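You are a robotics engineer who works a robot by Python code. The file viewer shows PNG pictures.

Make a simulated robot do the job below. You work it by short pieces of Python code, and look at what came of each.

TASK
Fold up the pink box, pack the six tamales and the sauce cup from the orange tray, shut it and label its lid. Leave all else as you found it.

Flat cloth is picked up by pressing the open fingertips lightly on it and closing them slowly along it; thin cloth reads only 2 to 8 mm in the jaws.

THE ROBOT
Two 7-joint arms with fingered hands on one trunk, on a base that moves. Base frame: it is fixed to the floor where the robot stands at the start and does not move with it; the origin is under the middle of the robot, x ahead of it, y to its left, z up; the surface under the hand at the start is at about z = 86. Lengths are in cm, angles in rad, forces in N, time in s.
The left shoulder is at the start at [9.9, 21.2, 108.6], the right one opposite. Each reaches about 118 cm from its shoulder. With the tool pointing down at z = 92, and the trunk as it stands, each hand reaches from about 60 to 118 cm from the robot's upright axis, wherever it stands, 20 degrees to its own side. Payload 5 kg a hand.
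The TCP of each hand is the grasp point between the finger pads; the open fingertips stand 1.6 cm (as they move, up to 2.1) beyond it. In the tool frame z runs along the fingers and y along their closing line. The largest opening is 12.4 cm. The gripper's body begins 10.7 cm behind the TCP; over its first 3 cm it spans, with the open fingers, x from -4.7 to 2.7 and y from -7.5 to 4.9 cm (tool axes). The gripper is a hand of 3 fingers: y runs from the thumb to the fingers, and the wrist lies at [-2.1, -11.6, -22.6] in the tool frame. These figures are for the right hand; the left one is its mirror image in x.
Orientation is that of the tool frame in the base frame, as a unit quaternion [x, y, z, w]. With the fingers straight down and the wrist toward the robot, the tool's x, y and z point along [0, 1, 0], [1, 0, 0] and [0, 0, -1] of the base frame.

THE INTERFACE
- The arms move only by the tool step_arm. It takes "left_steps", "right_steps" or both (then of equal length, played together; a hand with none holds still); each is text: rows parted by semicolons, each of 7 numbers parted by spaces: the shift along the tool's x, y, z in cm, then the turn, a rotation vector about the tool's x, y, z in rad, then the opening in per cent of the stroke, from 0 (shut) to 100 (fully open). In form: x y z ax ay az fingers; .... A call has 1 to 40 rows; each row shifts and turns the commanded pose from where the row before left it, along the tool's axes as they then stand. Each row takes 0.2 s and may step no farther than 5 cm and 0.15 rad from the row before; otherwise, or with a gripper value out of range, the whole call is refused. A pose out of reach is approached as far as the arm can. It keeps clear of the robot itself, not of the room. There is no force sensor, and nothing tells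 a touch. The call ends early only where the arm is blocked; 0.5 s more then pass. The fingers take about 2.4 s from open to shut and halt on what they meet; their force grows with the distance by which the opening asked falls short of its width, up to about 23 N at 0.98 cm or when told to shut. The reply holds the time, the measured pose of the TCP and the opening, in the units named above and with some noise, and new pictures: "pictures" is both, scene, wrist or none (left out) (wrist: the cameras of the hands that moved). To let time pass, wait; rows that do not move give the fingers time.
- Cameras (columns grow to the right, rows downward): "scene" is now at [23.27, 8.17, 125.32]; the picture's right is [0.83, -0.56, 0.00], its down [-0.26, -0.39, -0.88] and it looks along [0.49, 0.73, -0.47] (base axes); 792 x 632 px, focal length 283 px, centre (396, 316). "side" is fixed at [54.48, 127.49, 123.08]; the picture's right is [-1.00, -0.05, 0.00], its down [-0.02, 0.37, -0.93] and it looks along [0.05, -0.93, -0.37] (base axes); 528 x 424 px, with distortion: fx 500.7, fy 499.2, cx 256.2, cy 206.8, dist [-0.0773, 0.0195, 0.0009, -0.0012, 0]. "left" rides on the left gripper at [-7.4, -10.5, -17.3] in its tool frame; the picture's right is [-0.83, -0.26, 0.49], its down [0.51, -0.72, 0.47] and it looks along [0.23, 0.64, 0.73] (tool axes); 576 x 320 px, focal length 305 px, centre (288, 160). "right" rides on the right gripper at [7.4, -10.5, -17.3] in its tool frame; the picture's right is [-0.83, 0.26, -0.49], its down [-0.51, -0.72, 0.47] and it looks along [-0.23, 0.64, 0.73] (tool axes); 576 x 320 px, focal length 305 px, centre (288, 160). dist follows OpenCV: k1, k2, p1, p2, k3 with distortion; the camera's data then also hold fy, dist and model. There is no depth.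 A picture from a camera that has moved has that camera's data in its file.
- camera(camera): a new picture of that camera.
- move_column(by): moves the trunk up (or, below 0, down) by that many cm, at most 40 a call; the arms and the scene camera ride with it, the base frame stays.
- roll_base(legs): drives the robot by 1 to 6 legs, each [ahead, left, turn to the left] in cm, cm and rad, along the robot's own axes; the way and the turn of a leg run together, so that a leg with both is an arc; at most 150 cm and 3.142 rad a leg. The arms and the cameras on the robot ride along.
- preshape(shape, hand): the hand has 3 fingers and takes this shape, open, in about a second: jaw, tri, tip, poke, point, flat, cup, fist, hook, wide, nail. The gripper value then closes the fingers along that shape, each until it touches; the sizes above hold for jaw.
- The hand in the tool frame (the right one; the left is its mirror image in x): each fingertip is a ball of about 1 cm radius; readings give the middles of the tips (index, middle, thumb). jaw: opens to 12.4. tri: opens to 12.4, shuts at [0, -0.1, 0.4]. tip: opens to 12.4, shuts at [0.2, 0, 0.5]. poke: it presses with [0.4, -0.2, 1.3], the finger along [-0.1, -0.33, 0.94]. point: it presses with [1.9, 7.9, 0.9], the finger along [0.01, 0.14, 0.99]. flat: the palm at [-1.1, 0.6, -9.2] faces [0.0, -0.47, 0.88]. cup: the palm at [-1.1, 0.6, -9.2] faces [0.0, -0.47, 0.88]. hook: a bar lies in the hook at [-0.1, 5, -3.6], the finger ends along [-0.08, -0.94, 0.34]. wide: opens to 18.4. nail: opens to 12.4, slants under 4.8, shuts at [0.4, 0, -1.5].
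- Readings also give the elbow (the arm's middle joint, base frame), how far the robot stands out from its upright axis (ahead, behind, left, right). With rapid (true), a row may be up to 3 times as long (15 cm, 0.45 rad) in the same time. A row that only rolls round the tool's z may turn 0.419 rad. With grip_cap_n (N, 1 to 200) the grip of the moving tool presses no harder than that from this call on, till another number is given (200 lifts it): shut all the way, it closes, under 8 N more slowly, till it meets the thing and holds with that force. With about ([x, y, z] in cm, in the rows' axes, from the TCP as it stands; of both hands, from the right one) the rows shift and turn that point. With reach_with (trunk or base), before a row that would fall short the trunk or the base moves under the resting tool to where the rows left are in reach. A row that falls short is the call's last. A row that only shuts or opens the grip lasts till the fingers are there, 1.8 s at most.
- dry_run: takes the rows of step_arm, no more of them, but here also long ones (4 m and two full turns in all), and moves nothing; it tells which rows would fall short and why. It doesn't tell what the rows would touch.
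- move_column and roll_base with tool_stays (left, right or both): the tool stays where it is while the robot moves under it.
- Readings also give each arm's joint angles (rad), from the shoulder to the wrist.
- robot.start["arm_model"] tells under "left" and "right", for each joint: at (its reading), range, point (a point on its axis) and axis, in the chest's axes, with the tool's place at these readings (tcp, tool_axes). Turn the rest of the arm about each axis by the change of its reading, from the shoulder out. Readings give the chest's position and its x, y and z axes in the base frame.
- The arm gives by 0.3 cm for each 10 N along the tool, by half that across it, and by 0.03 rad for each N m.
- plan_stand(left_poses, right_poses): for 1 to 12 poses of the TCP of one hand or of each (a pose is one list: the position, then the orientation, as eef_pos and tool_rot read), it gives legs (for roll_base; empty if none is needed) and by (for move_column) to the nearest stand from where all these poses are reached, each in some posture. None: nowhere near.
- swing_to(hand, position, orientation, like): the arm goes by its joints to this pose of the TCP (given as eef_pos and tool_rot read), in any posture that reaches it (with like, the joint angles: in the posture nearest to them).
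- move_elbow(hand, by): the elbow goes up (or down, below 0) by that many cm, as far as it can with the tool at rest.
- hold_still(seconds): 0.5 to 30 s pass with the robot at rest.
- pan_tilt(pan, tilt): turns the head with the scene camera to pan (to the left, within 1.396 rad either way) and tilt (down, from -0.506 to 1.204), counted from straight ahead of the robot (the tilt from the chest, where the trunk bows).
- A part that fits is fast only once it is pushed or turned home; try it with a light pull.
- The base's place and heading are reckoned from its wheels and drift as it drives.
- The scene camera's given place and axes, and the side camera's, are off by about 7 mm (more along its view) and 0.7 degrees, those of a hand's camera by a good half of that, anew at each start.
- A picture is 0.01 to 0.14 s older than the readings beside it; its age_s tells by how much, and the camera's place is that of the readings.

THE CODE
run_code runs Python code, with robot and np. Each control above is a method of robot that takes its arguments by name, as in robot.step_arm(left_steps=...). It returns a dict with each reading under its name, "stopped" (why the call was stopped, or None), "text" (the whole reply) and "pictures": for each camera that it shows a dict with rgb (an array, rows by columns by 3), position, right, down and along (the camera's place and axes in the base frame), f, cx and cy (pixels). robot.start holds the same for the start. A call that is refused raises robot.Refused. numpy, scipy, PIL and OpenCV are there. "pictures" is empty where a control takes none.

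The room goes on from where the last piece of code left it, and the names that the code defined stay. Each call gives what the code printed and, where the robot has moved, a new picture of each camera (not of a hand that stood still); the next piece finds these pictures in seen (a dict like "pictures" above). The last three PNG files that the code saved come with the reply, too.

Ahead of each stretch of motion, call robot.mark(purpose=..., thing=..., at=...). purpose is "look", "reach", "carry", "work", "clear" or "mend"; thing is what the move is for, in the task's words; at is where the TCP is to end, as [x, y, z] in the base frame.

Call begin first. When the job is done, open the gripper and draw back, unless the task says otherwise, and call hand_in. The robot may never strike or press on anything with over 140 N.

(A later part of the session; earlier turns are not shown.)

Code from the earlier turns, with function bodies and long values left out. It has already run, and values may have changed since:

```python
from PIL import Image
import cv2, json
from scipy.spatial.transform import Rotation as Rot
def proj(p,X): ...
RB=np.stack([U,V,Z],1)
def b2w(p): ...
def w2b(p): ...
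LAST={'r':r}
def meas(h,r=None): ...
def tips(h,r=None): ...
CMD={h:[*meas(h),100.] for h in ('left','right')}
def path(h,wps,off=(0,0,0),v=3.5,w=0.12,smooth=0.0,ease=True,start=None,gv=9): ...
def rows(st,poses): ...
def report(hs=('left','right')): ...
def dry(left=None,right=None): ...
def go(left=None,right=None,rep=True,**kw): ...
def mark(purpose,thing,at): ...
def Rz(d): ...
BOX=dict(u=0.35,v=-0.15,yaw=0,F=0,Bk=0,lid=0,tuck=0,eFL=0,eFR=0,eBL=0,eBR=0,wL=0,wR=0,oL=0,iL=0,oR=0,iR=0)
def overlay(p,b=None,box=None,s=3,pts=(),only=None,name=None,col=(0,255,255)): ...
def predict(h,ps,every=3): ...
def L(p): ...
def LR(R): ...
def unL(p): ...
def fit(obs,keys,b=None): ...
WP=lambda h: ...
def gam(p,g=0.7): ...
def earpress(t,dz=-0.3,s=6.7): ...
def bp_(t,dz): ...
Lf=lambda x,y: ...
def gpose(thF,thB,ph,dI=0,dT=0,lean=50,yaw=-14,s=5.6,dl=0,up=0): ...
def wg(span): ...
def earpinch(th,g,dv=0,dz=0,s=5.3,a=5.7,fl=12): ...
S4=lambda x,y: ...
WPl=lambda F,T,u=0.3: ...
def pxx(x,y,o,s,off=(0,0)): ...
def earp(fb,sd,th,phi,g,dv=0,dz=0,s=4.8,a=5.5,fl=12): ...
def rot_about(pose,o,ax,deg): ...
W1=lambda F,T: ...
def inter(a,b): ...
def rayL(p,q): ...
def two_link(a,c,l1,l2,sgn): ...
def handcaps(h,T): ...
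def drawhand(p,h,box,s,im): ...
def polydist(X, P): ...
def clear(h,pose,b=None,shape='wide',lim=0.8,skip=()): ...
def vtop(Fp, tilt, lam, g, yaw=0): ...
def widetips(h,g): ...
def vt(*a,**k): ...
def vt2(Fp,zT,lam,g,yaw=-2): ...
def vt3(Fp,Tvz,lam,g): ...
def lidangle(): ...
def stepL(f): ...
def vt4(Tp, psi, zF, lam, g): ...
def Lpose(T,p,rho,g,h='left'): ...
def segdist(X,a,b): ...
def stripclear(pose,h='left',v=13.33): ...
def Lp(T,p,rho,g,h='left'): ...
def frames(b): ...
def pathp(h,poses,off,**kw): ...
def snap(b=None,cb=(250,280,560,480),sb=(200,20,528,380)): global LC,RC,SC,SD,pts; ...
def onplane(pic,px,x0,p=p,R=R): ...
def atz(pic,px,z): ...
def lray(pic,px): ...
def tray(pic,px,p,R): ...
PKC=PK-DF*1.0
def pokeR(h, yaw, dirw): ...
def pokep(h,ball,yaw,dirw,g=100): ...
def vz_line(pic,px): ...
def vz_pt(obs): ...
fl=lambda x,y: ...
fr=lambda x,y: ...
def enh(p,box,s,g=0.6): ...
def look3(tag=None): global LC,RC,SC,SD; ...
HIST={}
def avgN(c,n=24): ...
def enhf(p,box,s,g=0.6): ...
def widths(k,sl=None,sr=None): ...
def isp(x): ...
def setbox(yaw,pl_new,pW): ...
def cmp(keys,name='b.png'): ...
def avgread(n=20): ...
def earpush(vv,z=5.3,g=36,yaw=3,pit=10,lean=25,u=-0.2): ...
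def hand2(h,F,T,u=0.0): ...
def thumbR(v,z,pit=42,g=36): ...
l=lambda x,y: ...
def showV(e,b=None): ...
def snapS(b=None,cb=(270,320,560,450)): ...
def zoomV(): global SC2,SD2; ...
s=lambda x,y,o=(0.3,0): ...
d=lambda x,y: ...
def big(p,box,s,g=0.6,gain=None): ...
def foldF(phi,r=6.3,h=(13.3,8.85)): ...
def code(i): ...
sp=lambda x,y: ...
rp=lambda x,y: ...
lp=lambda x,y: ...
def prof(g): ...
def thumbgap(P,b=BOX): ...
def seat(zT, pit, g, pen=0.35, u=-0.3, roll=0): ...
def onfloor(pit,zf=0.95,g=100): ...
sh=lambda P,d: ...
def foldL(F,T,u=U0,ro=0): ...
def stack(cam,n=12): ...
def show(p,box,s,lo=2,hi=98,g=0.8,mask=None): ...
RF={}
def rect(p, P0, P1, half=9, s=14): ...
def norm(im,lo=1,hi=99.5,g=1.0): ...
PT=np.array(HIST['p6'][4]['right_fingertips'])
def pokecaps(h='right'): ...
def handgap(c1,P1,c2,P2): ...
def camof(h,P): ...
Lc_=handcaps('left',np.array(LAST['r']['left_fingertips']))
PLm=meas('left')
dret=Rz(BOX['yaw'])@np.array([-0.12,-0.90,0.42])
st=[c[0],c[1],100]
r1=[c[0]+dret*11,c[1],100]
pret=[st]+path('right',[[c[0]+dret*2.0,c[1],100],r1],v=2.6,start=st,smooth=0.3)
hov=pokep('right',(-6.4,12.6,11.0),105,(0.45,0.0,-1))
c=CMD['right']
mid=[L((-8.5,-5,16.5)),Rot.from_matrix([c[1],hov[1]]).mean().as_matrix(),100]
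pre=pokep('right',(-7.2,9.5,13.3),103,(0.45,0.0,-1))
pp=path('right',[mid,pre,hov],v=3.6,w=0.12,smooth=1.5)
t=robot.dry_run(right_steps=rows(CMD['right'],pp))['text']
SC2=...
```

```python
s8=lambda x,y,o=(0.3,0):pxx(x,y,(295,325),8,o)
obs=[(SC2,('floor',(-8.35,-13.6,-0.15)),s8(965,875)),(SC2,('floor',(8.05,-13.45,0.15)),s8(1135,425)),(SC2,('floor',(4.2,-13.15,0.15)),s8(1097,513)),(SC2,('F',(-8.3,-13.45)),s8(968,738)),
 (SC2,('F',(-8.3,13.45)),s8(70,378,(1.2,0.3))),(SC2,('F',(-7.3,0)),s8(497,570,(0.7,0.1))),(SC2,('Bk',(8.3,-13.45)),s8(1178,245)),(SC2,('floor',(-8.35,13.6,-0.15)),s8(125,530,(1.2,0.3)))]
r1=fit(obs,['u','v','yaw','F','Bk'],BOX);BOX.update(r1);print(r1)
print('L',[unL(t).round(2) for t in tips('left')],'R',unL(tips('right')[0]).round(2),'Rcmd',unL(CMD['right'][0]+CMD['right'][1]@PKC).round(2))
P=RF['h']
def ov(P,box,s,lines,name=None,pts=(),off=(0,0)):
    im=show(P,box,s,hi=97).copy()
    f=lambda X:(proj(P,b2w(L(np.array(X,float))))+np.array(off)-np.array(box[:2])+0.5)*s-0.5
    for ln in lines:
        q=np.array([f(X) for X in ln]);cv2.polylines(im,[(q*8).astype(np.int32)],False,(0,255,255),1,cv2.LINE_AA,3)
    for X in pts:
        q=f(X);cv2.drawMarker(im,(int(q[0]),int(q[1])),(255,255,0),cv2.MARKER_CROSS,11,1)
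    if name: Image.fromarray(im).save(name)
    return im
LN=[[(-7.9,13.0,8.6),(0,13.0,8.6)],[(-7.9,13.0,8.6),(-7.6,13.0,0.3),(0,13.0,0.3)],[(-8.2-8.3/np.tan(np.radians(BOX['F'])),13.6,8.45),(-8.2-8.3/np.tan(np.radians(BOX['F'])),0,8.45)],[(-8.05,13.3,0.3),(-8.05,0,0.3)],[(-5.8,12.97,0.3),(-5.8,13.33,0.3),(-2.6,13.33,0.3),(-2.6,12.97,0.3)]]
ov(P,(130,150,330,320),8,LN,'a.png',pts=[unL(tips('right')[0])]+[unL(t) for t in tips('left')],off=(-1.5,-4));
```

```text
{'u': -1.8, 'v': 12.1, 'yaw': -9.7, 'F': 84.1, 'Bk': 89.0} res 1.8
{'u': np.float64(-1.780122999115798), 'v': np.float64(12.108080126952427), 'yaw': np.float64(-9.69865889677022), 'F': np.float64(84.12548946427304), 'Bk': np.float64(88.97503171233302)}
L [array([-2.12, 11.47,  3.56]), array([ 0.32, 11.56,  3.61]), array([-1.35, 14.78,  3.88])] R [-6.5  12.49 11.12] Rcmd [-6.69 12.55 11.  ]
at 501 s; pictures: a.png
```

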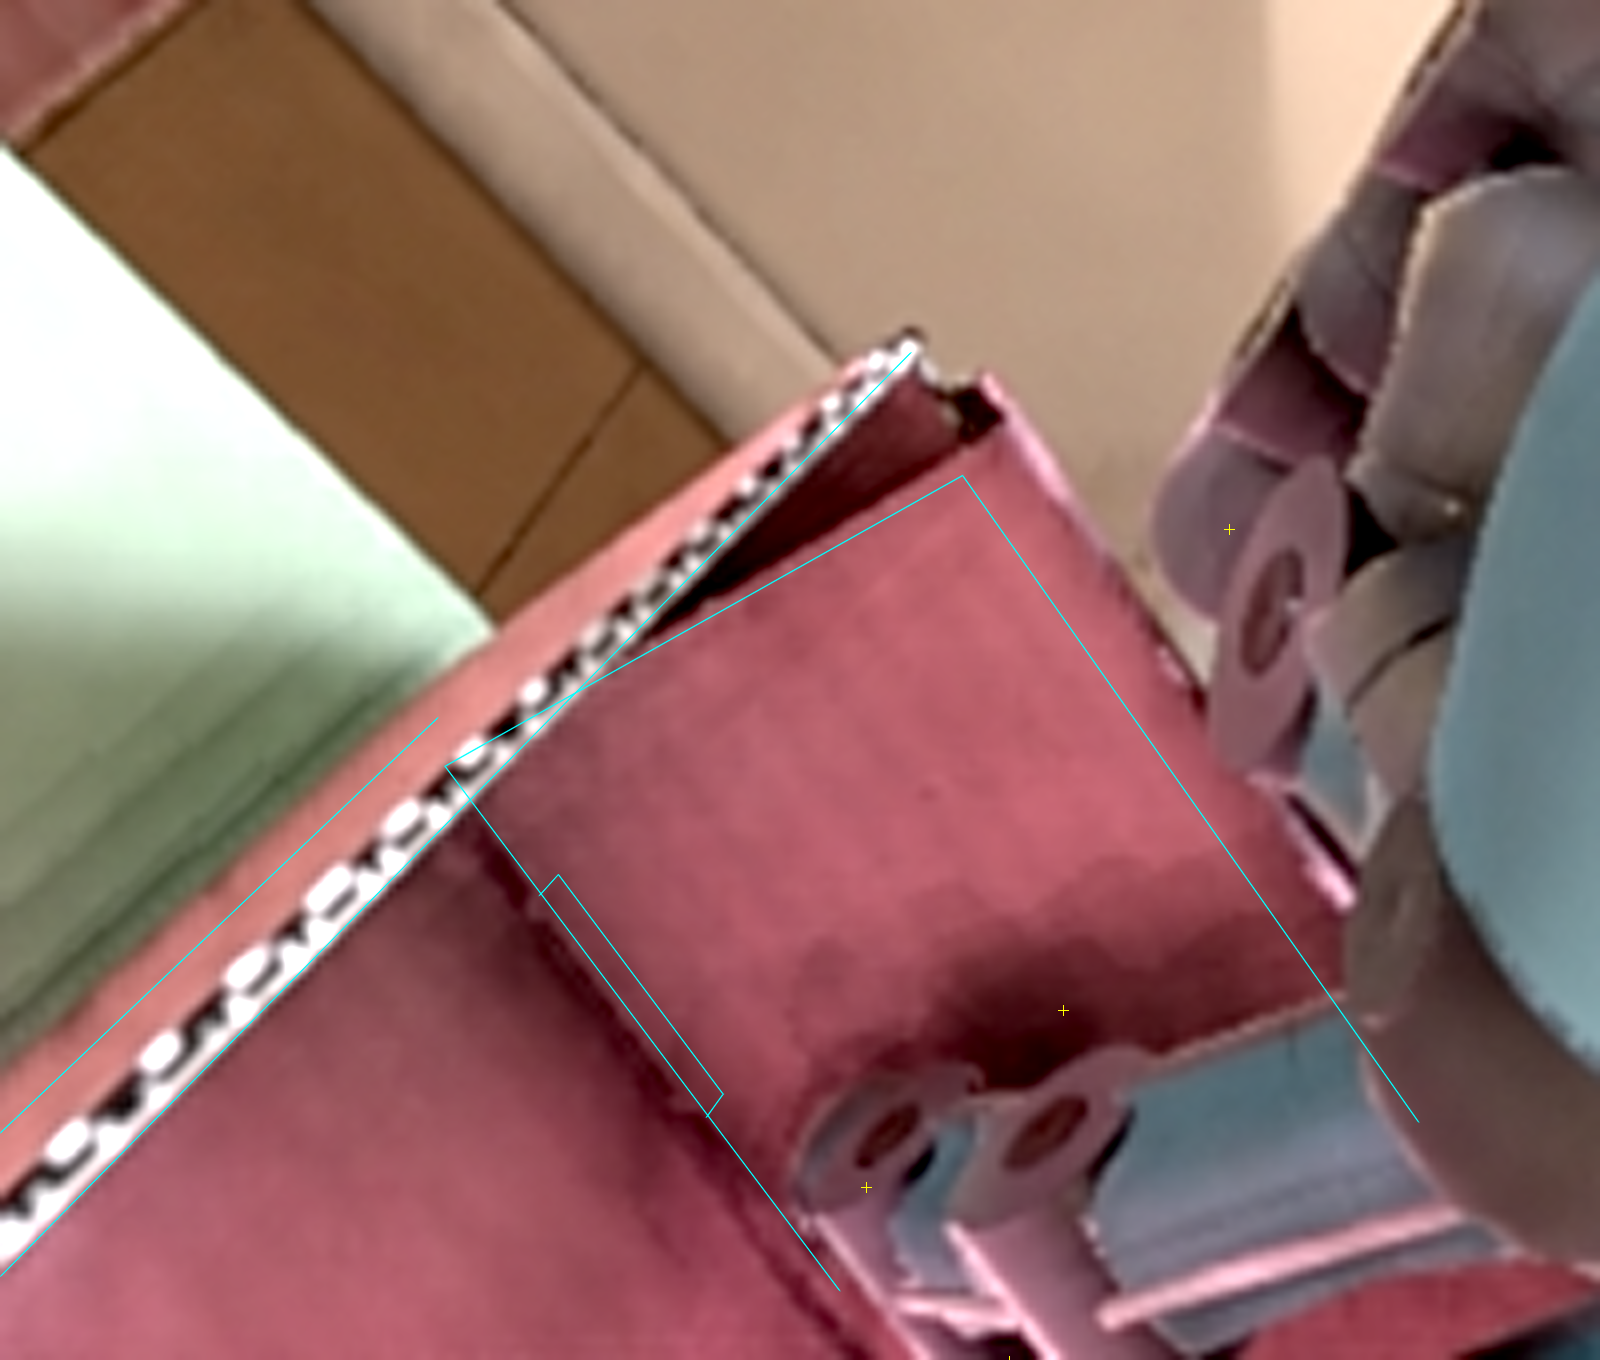

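```python
YW,DW=107,(0.45,0.0,-1)
def pressp(ball,F,h='right',yaw=None,dw=None):
    P=pokep(h,ball,yaw or YW,dw or DW);z=P[1][:,2];f=np.array([0,0,-F]);d=0.015*f+0.015*(f@z)*z
    return [P[0]+d,P[1],P[2]]
B0=(-6.3,12.85,9.7)
def shot(tag):
    RF[tag]=stack('right',16);RF[tag]['r']=LAST['r']
    print(tag,'R ball',unL(tips('right')[0]).round(2),'err',(meas('right')[0]-CMD['right'][0]).round(2),'L',[unL(t).round(2).tolist() for t in tips('left')],LAST['r']['left_gripper_width'],'Lerr',(meas('left')[0]-CMD['left'][0]).round(2))
def board(tags,box=(180,180,300,315),s=7,name='a.png'):
    Image.fromarray(np.hstack([show(RF[t],box,s,hi=97) for t in tags])).save(name)
mark('work','top of the left inner wall of the pink box',L(np.array(B0)))
go(right=pathp('right',[pressp((-6.3,12.85,10.2),0),pressp(B0,20)],PKC,v=0.4),rep=False);shot('q20')
go(right=pathp('right',[pressp(B0,50)],PKC,v=0.3),rep=False);shot('q50')
board(['q20','q50'])
```

```text
q20 R ball [-6.18 12.94  9.7 ] err [ 0.03 -0.09  0.61] L [[-2.16, 11.36, 3.37], [0.28, 11.44, 3.42], [-1.39, 14.66, 3.69]] 1.26 Lerr [ 0.07 -0.14 -0.08]
q50 R ball [-6.1  12.82  9.58] err [-0.03 -0.08  1.37] L [[-2.16, 11.44, 3.6], [0.28, 11.52, 3.64], [-1.26, 14.86, 3.86]] 1.26 Lerr [ 0.08 -0.06  0.15]
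at 505 s; pictures: scene, right, side, a.png
```

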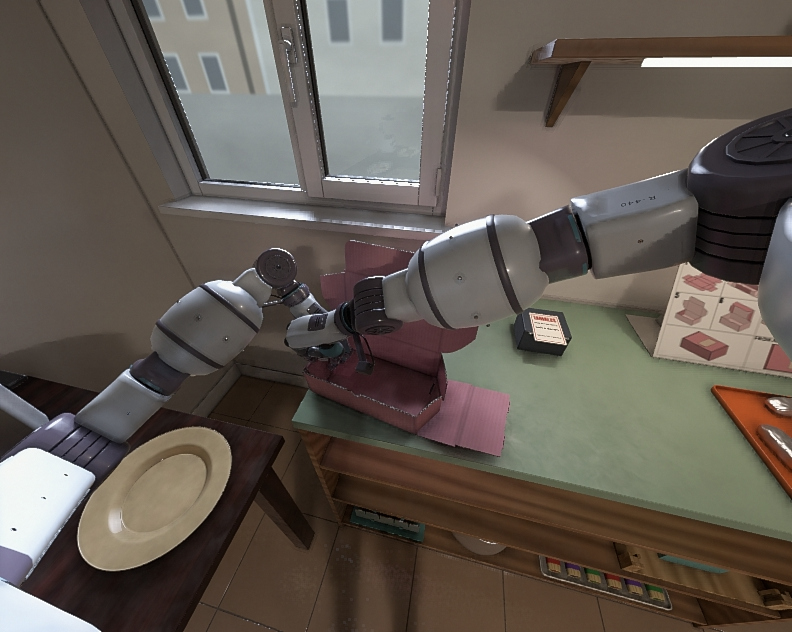

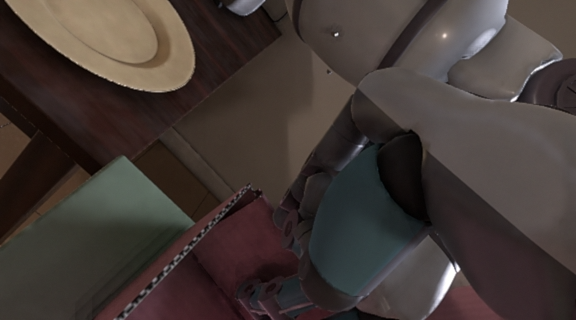

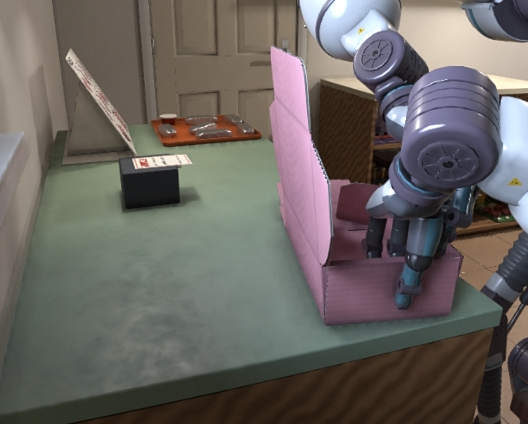

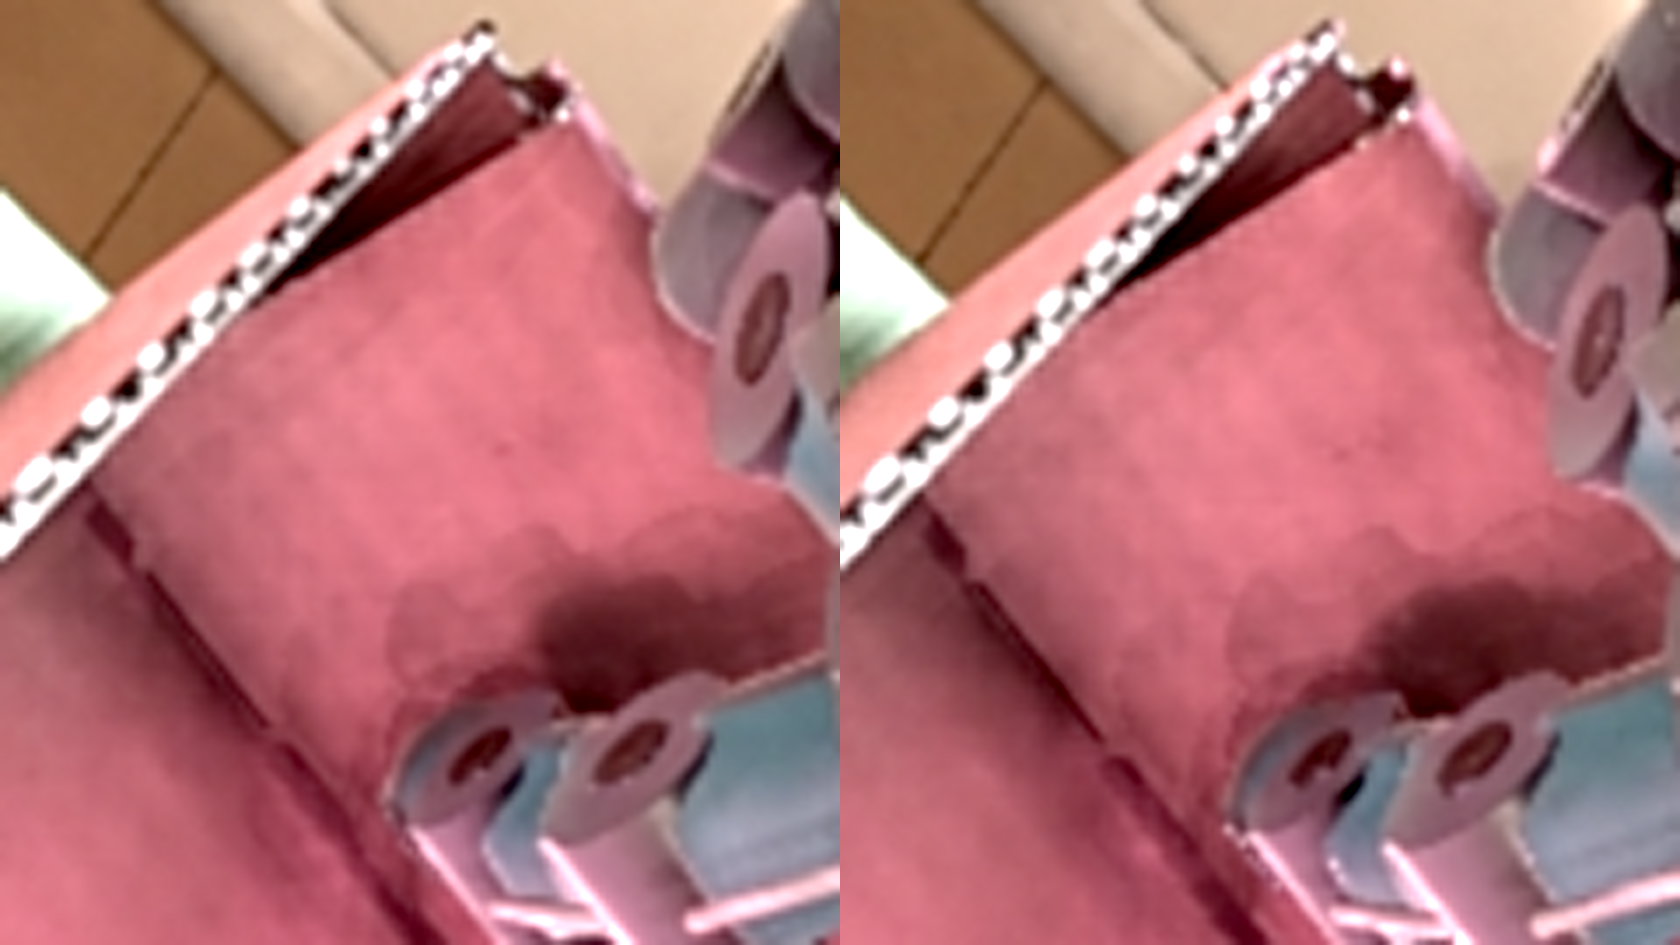

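```python
B0=(-6.3,12.85,9.65)
go(right=pathp('right',[pressp(B0,25)],PKC,v=0.35),rep=False)
pL,RL,gL=CMD['left'];print(gL)
mark('work','left inner wall of the pink box: out against the ears',pL)
ev=LR(np.eye(3))[:,1]
for tag,g,dv in (('s6',6,0.15),('s3',3,0.2),('s0',0,0.2)):
    q=[pL+ev*dv,RL,g];go(left=[q,q,q],rep=False);shot(tag)
board(['s6','s3','s0'],box=(180,180,290,305),s=5)
board(['q50','s6','s3','s0'],box=(188,244,232,300),s=10,name='b.png')
```

```text
11.40823423675343
s6 R ball [-6.03 12.84  9.64] err [ 0.18 -0.06  0.69] L [[-1.94, 11.96, 3.72], [0.36, 11.94, 3.69], [-1.33, 14.49, 3.88]] 1.2 Lerr [ 0.13 -0.09  0.07]
s3 R ball [-6.21 12.97  9.47] err [-0.05 -0.08  0.56] L [[-2.13, 11.94, 3.73], [0.37, 11.99, 3.76], [-1.34, 14.42, 3.97]] 0.95 Lerr [ 0.11 -0.13  0.11]
s0 R ball [-6.14 12.98  9.42] err [0.1  0.02 0.55] L [[-1.96, 12.02, 3.75], [0.28, 11.89, 3.77], [-1.35, 14.43, 3.95]] 0.94 Lerr [ 0.11 -0.12  0.09]
at 509 s; pictures: scene, left, side, a.png, b.png
```

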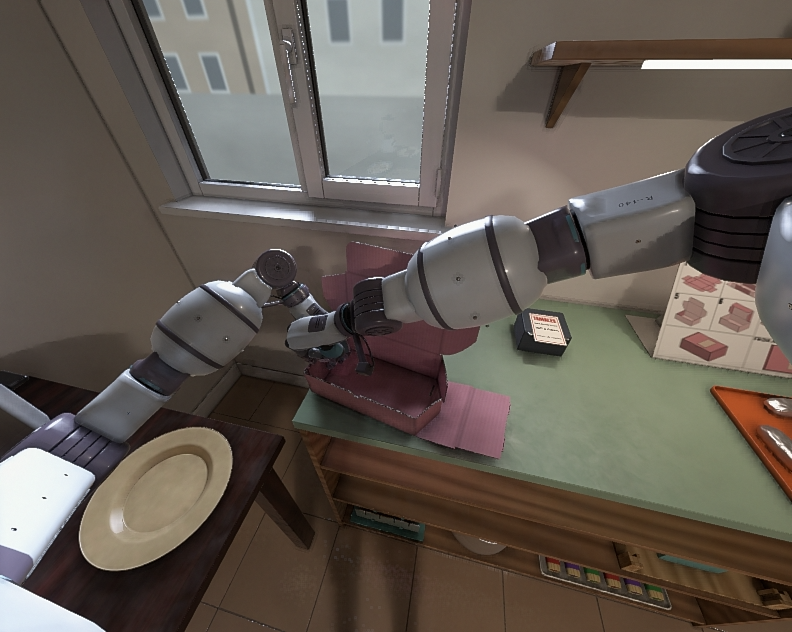

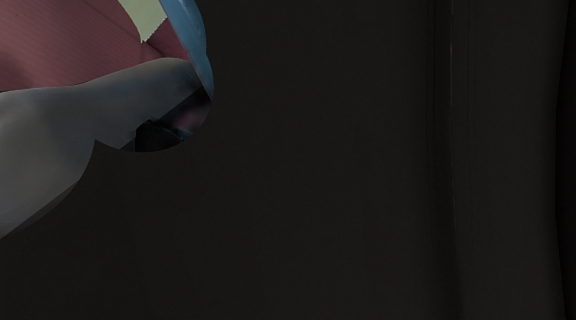

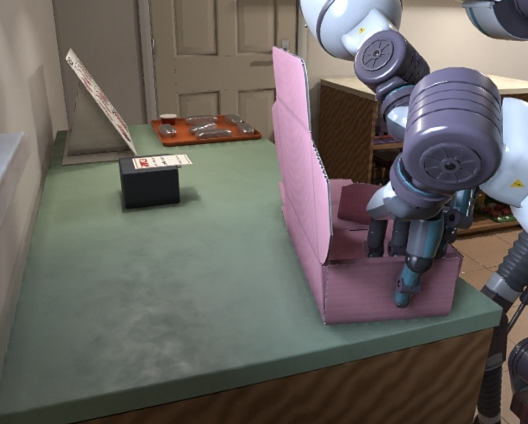

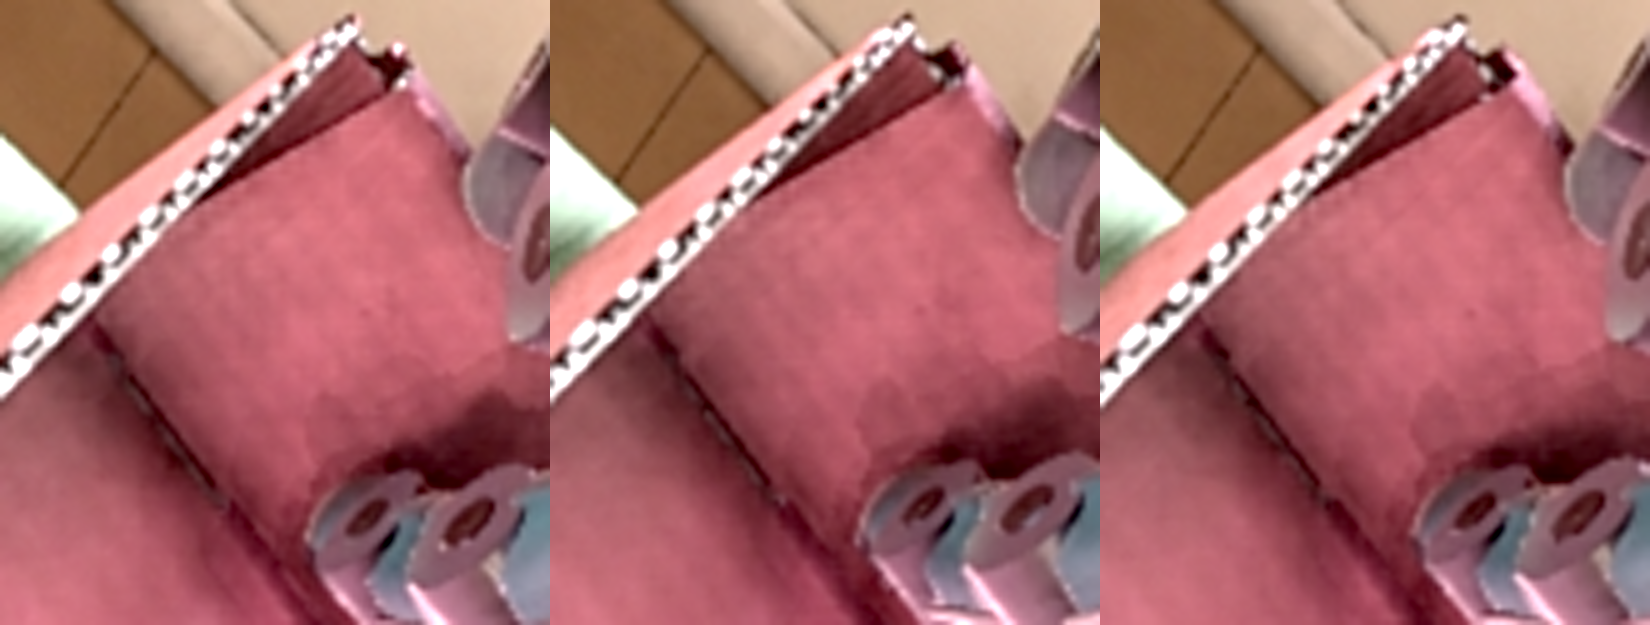

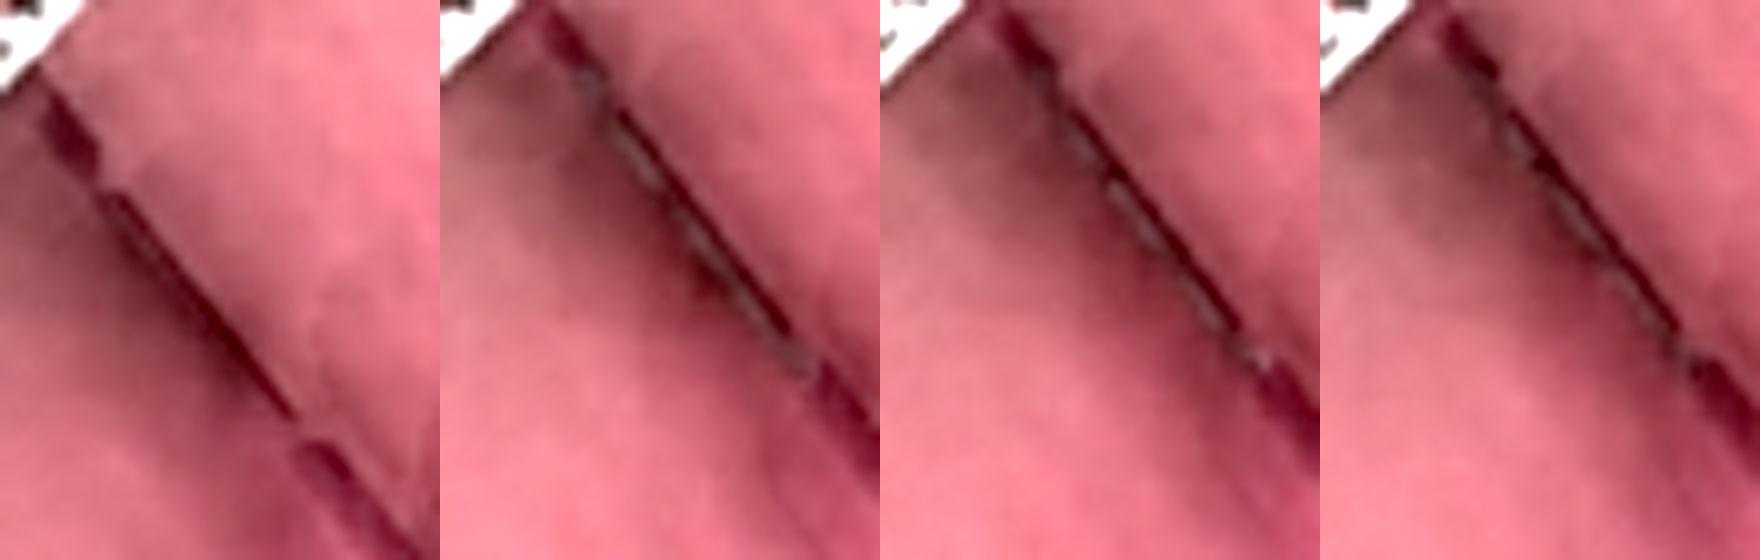

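```python
B0=(-6.3,12.9,9.5)
mark('work','top of the left inner wall of the pink box',L(np.array(B0)))
go(right=pathp('right',[pressp(B0,50)],PKC,v=0.35),rep=False);shot('t50')
go(right=pathp('right',[pressp(B0,80)],PKC,v=0.35),rep=False);shot('t80')
board(['s0','t50','t80'],box=(180,180,290,305),s=5)
board(['s0','t50','t80'],box=(186,240,236,300),s=11,name='b.png')
board(['h','q50','s0','t50','t80'],box=(238,176,278,220),s=9,name='c.png')
```

```text
t50 R ball [-6.24 13.01  9.48] err [-0.09 -0.07  1.46] L [[-1.98, 12.02, 3.75], [0.26, 11.89, 3.77], [-1.37, 14.43, 3.95]] 0.92 Lerr [ 0.08 -0.12  0.09]
t80 R ball [-6.03 13.13  9.51] err [-0.17 -0.13  2.25] L [[-2.28, 12.23, 3.74], [-0.02, 12.18, 3.81], [-1.58, 14.59, 3.91]] 0.92 Lerr [-0.09  0.08  0.05]
at 511 s; pictures: scene, side, a.png, b.png, c.png
```

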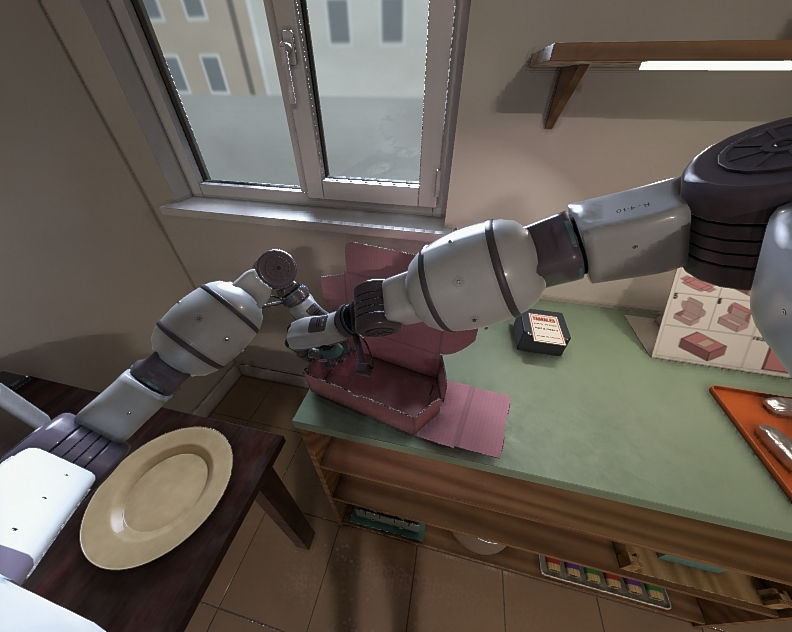

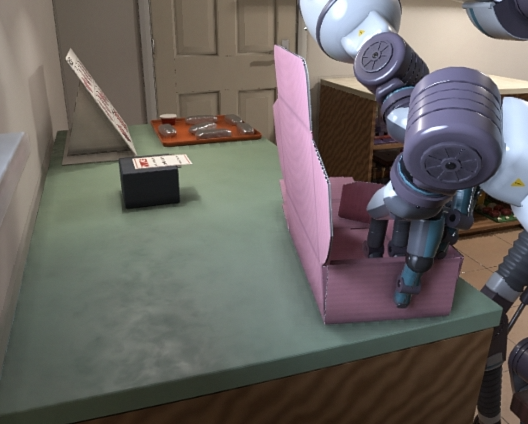

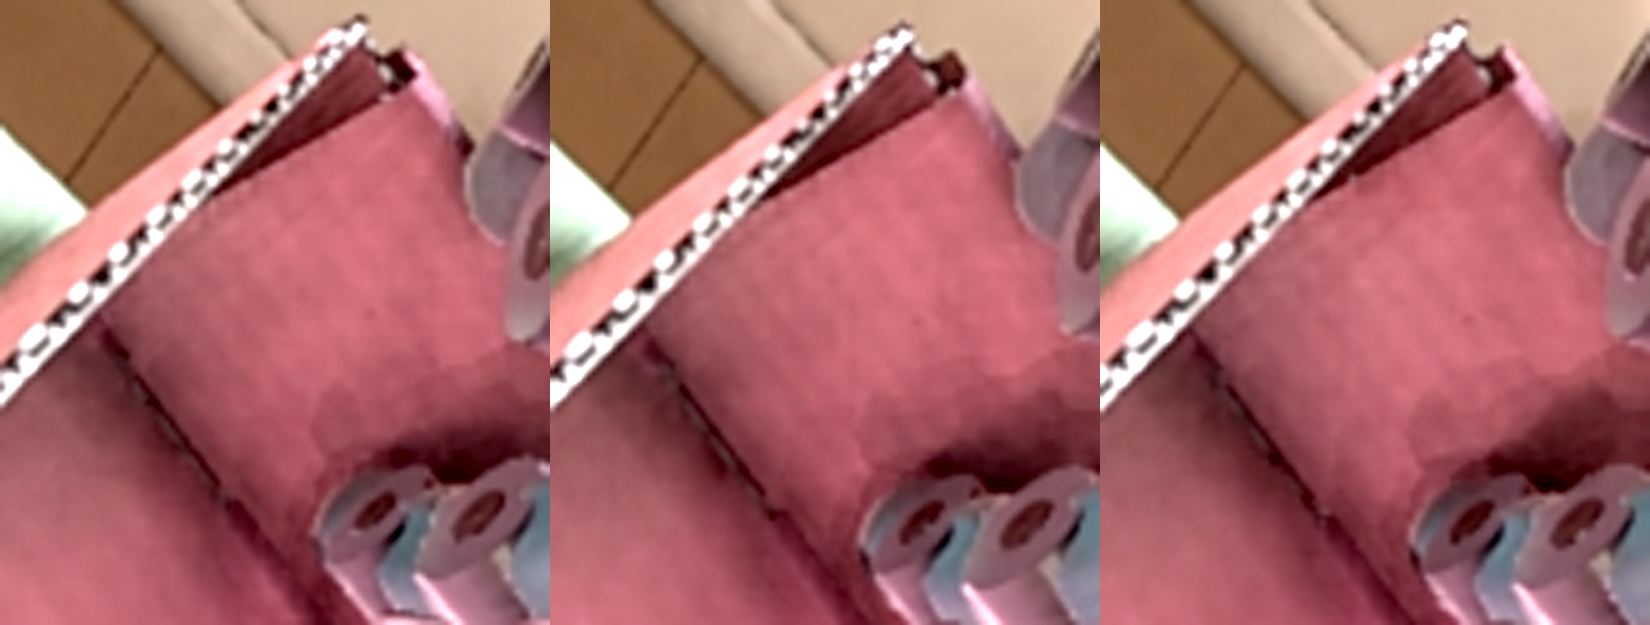

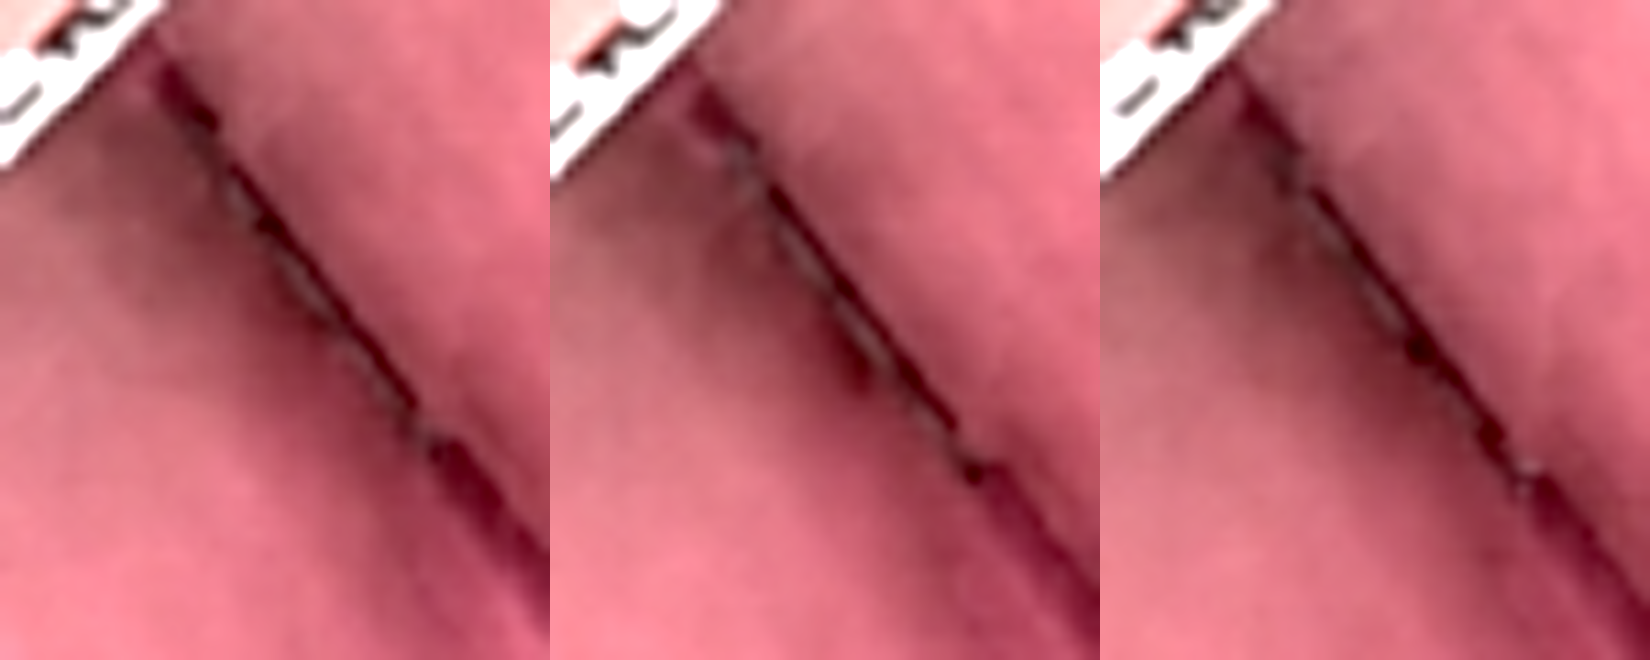

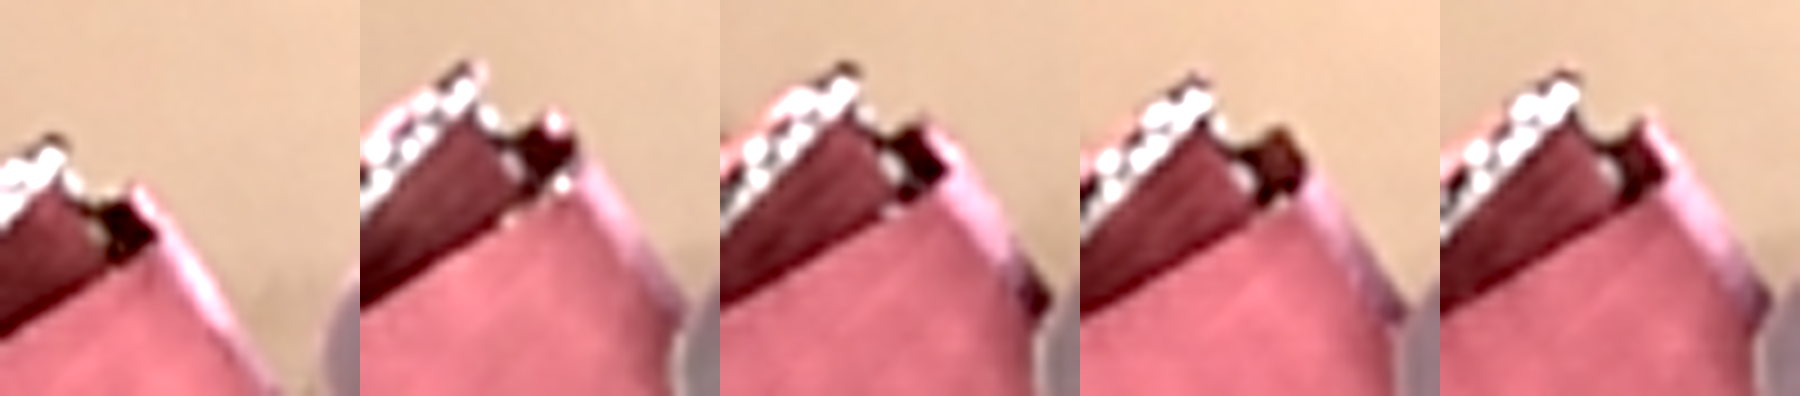

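```python
go(right=pathp('right',[pressp(B0,6)],PKC,v=0.5),rep=False);shot('u6')
SD2=stack('side',12);SC2=stack('scene',12)
Image.fromarray(show(SD2,(300,235,470,335),9,hi=99.5)).save('a.png')
Image.fromarray(show(SD2,(320,165,400,240),14,hi=90)).save('b.png')
Image.fromarray(show(SC2,(395,340,470,445),12,hi=99)).save('c.png')
```

```text
u6 R ball [-6.03 12.91  9.62] err [ 0.13 -0.14  0.29] L [[-2.25, 12.21, 3.7], [0.15, 12.07, 3.83], [-1.54, 14.6, 3.93]] 0.91 Lerr [-0.05  0.07  0.07]
at 513 s; pictures: scene, side, a.png, b.png, c.png
```

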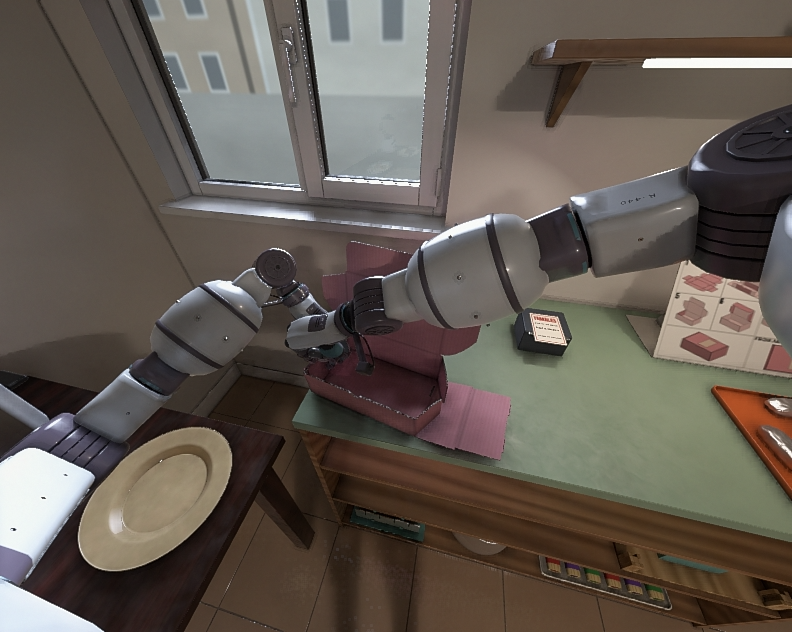

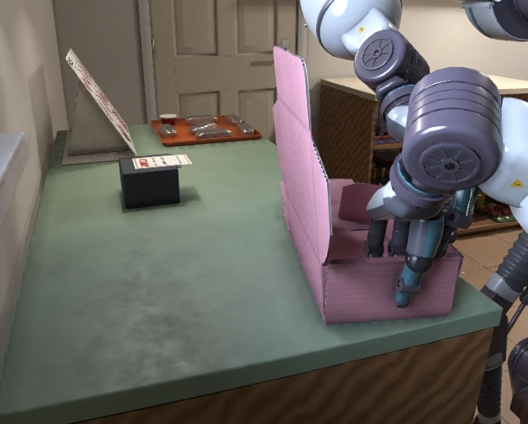

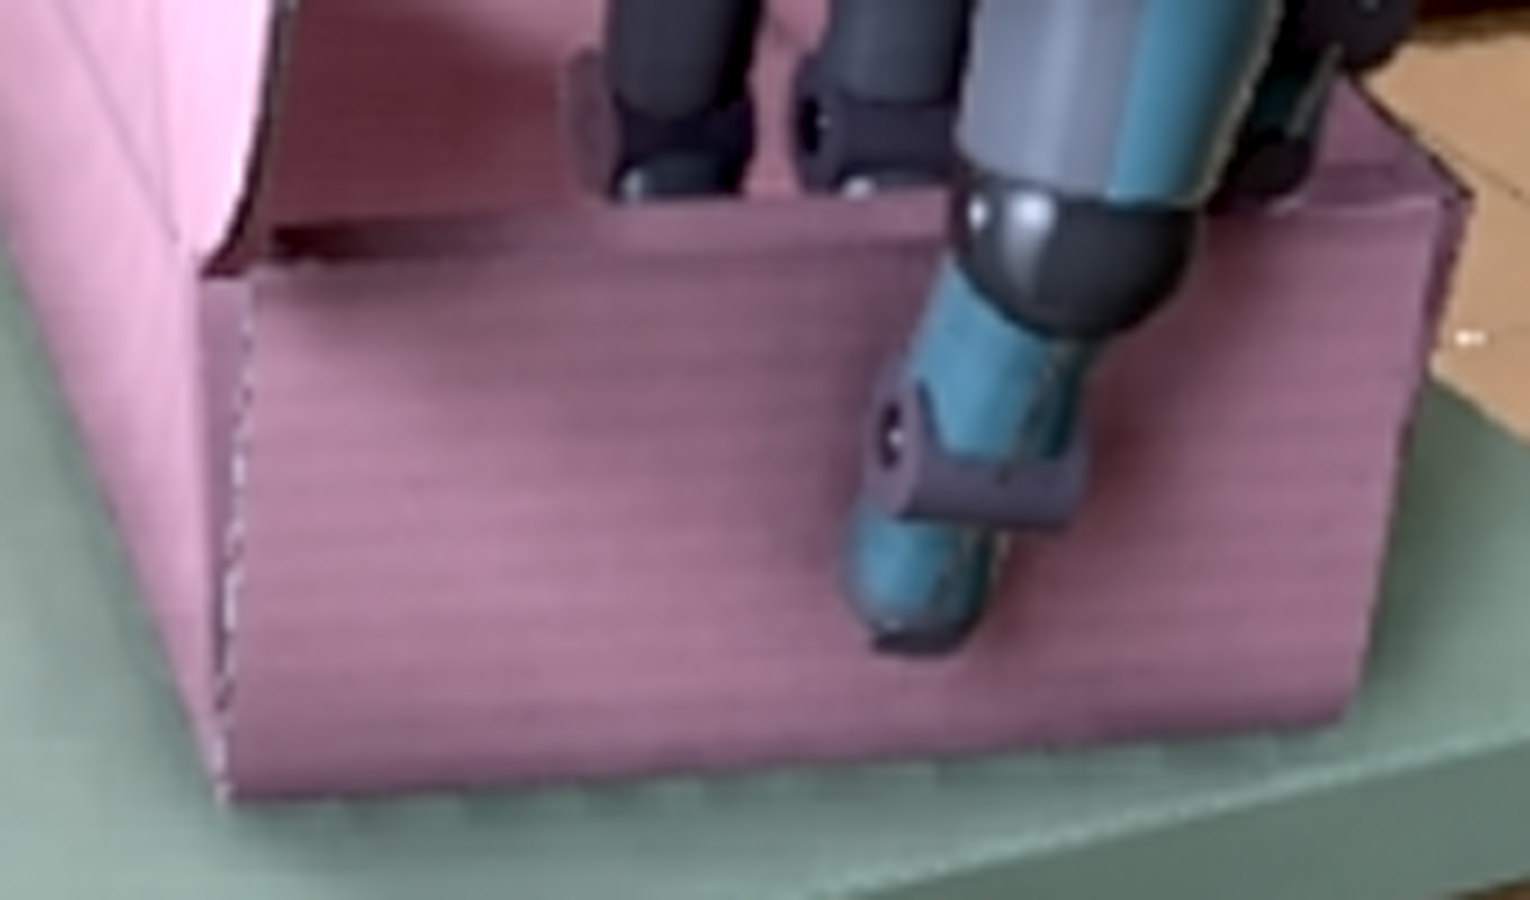

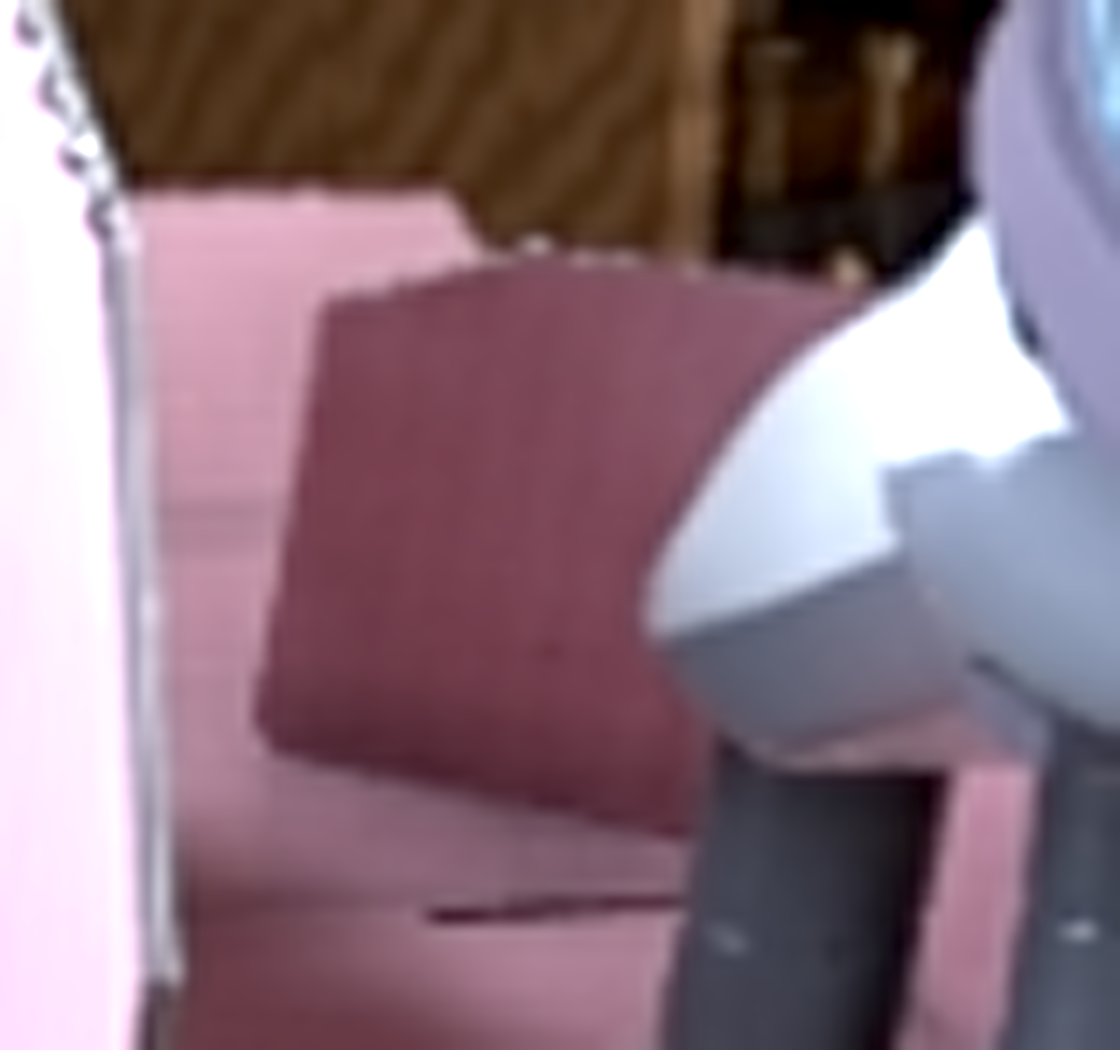

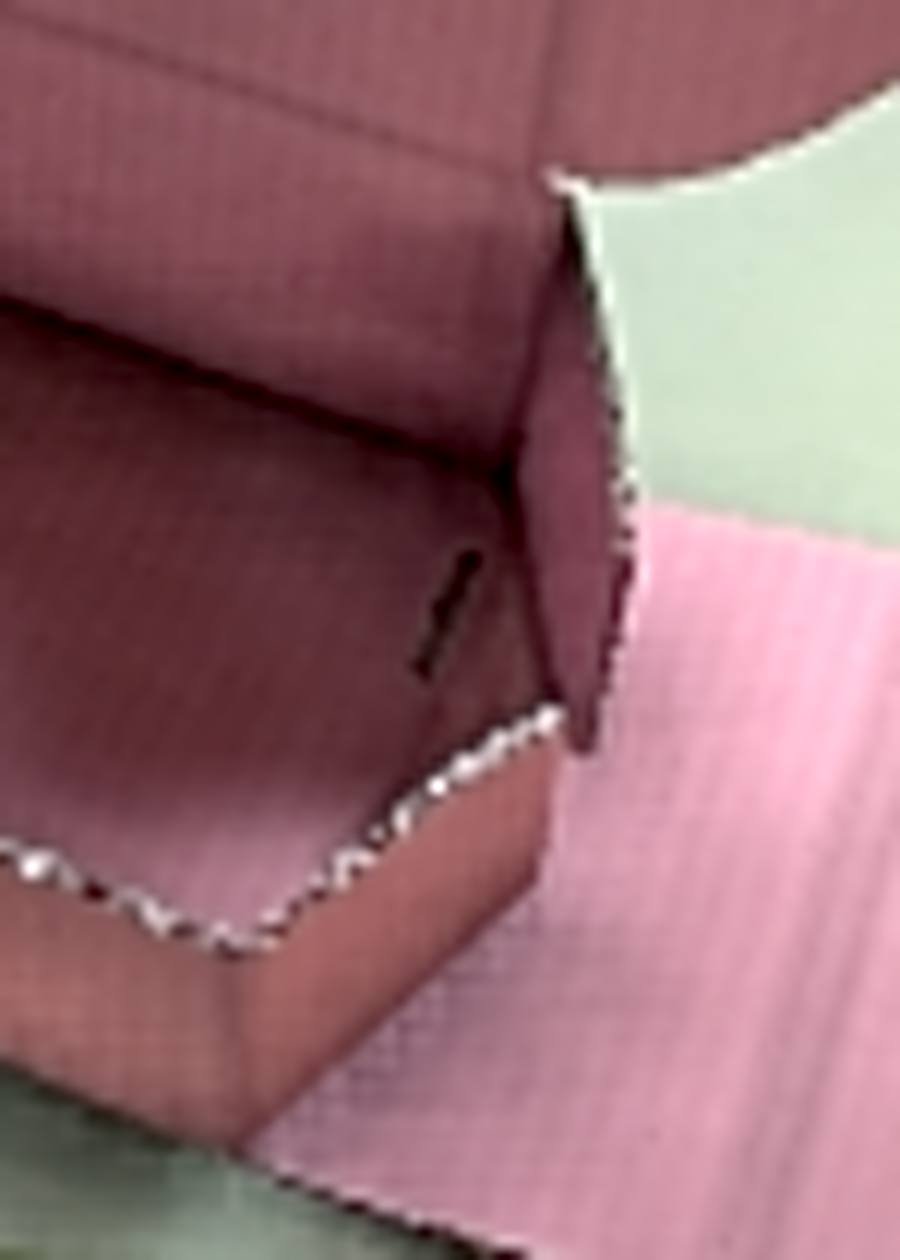

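```python
s12=lambda x,y:pxx(x,y,(395,340),12,(0.3,0))
obs=[(SC2,('floor',(-8.35,-13.6,-0.15)),s12(240,1150)),(SC2,('floor',(8.05,-13.3,0.15)),s12(505,470)),(SC2,('floor',(4.2,-13.15,0.15)),s12(447,617)),(SC2,('F',(-8.3,-13.45)),s12(232,942)),
 (SC2,('Bk',(8.3,-13.45)),s12(570,198)),(SC2,('eFR',(-6.6,-7.7)),s12(556,715)),(SC2,('eFR',(-0.25,-7.7)),s12(540,878)),(SC2,('eBR',(0.25,-7.7)),s12(590,752))]
BOX.update(F=86,Bk=86)
Lm=np.mean([tips('left',RF[k]['r']) for k in ('t80','u6')],0);pinch=(Lm[2]+Lm[:2].mean(0))/2;print(unL(pinch))
r1=fit(obs,['u','v','yaw','eFR','eBR'],BOX);print(r1)
b1=dict(BOX,**r1)
overlay(gam(dict(SC2,rgb=SC2['rgb'].astype(np.uint8)),0.6),b1,(295,340,470,445),9,name='a.png',only=['floor','F','Bk','eFR','eBR','oL']);
```

```text
[-1.33 13.38  3.84]
{'u': -2.0, 'v': 12.1, 'yaw': -10.5, 'eFR': 63.7, 'eBR': 61.9} res 1.5
{'u': np.float64(-2.035298271038332), 'v': np.float64(12.085072175572023), 'yaw': np.float64(-10.501932757460596), 'eFR': np.float64(63.69295890458216), 'eBR': np.float64(61.852489818557586)}
at 513 s; pictures: a.png
```

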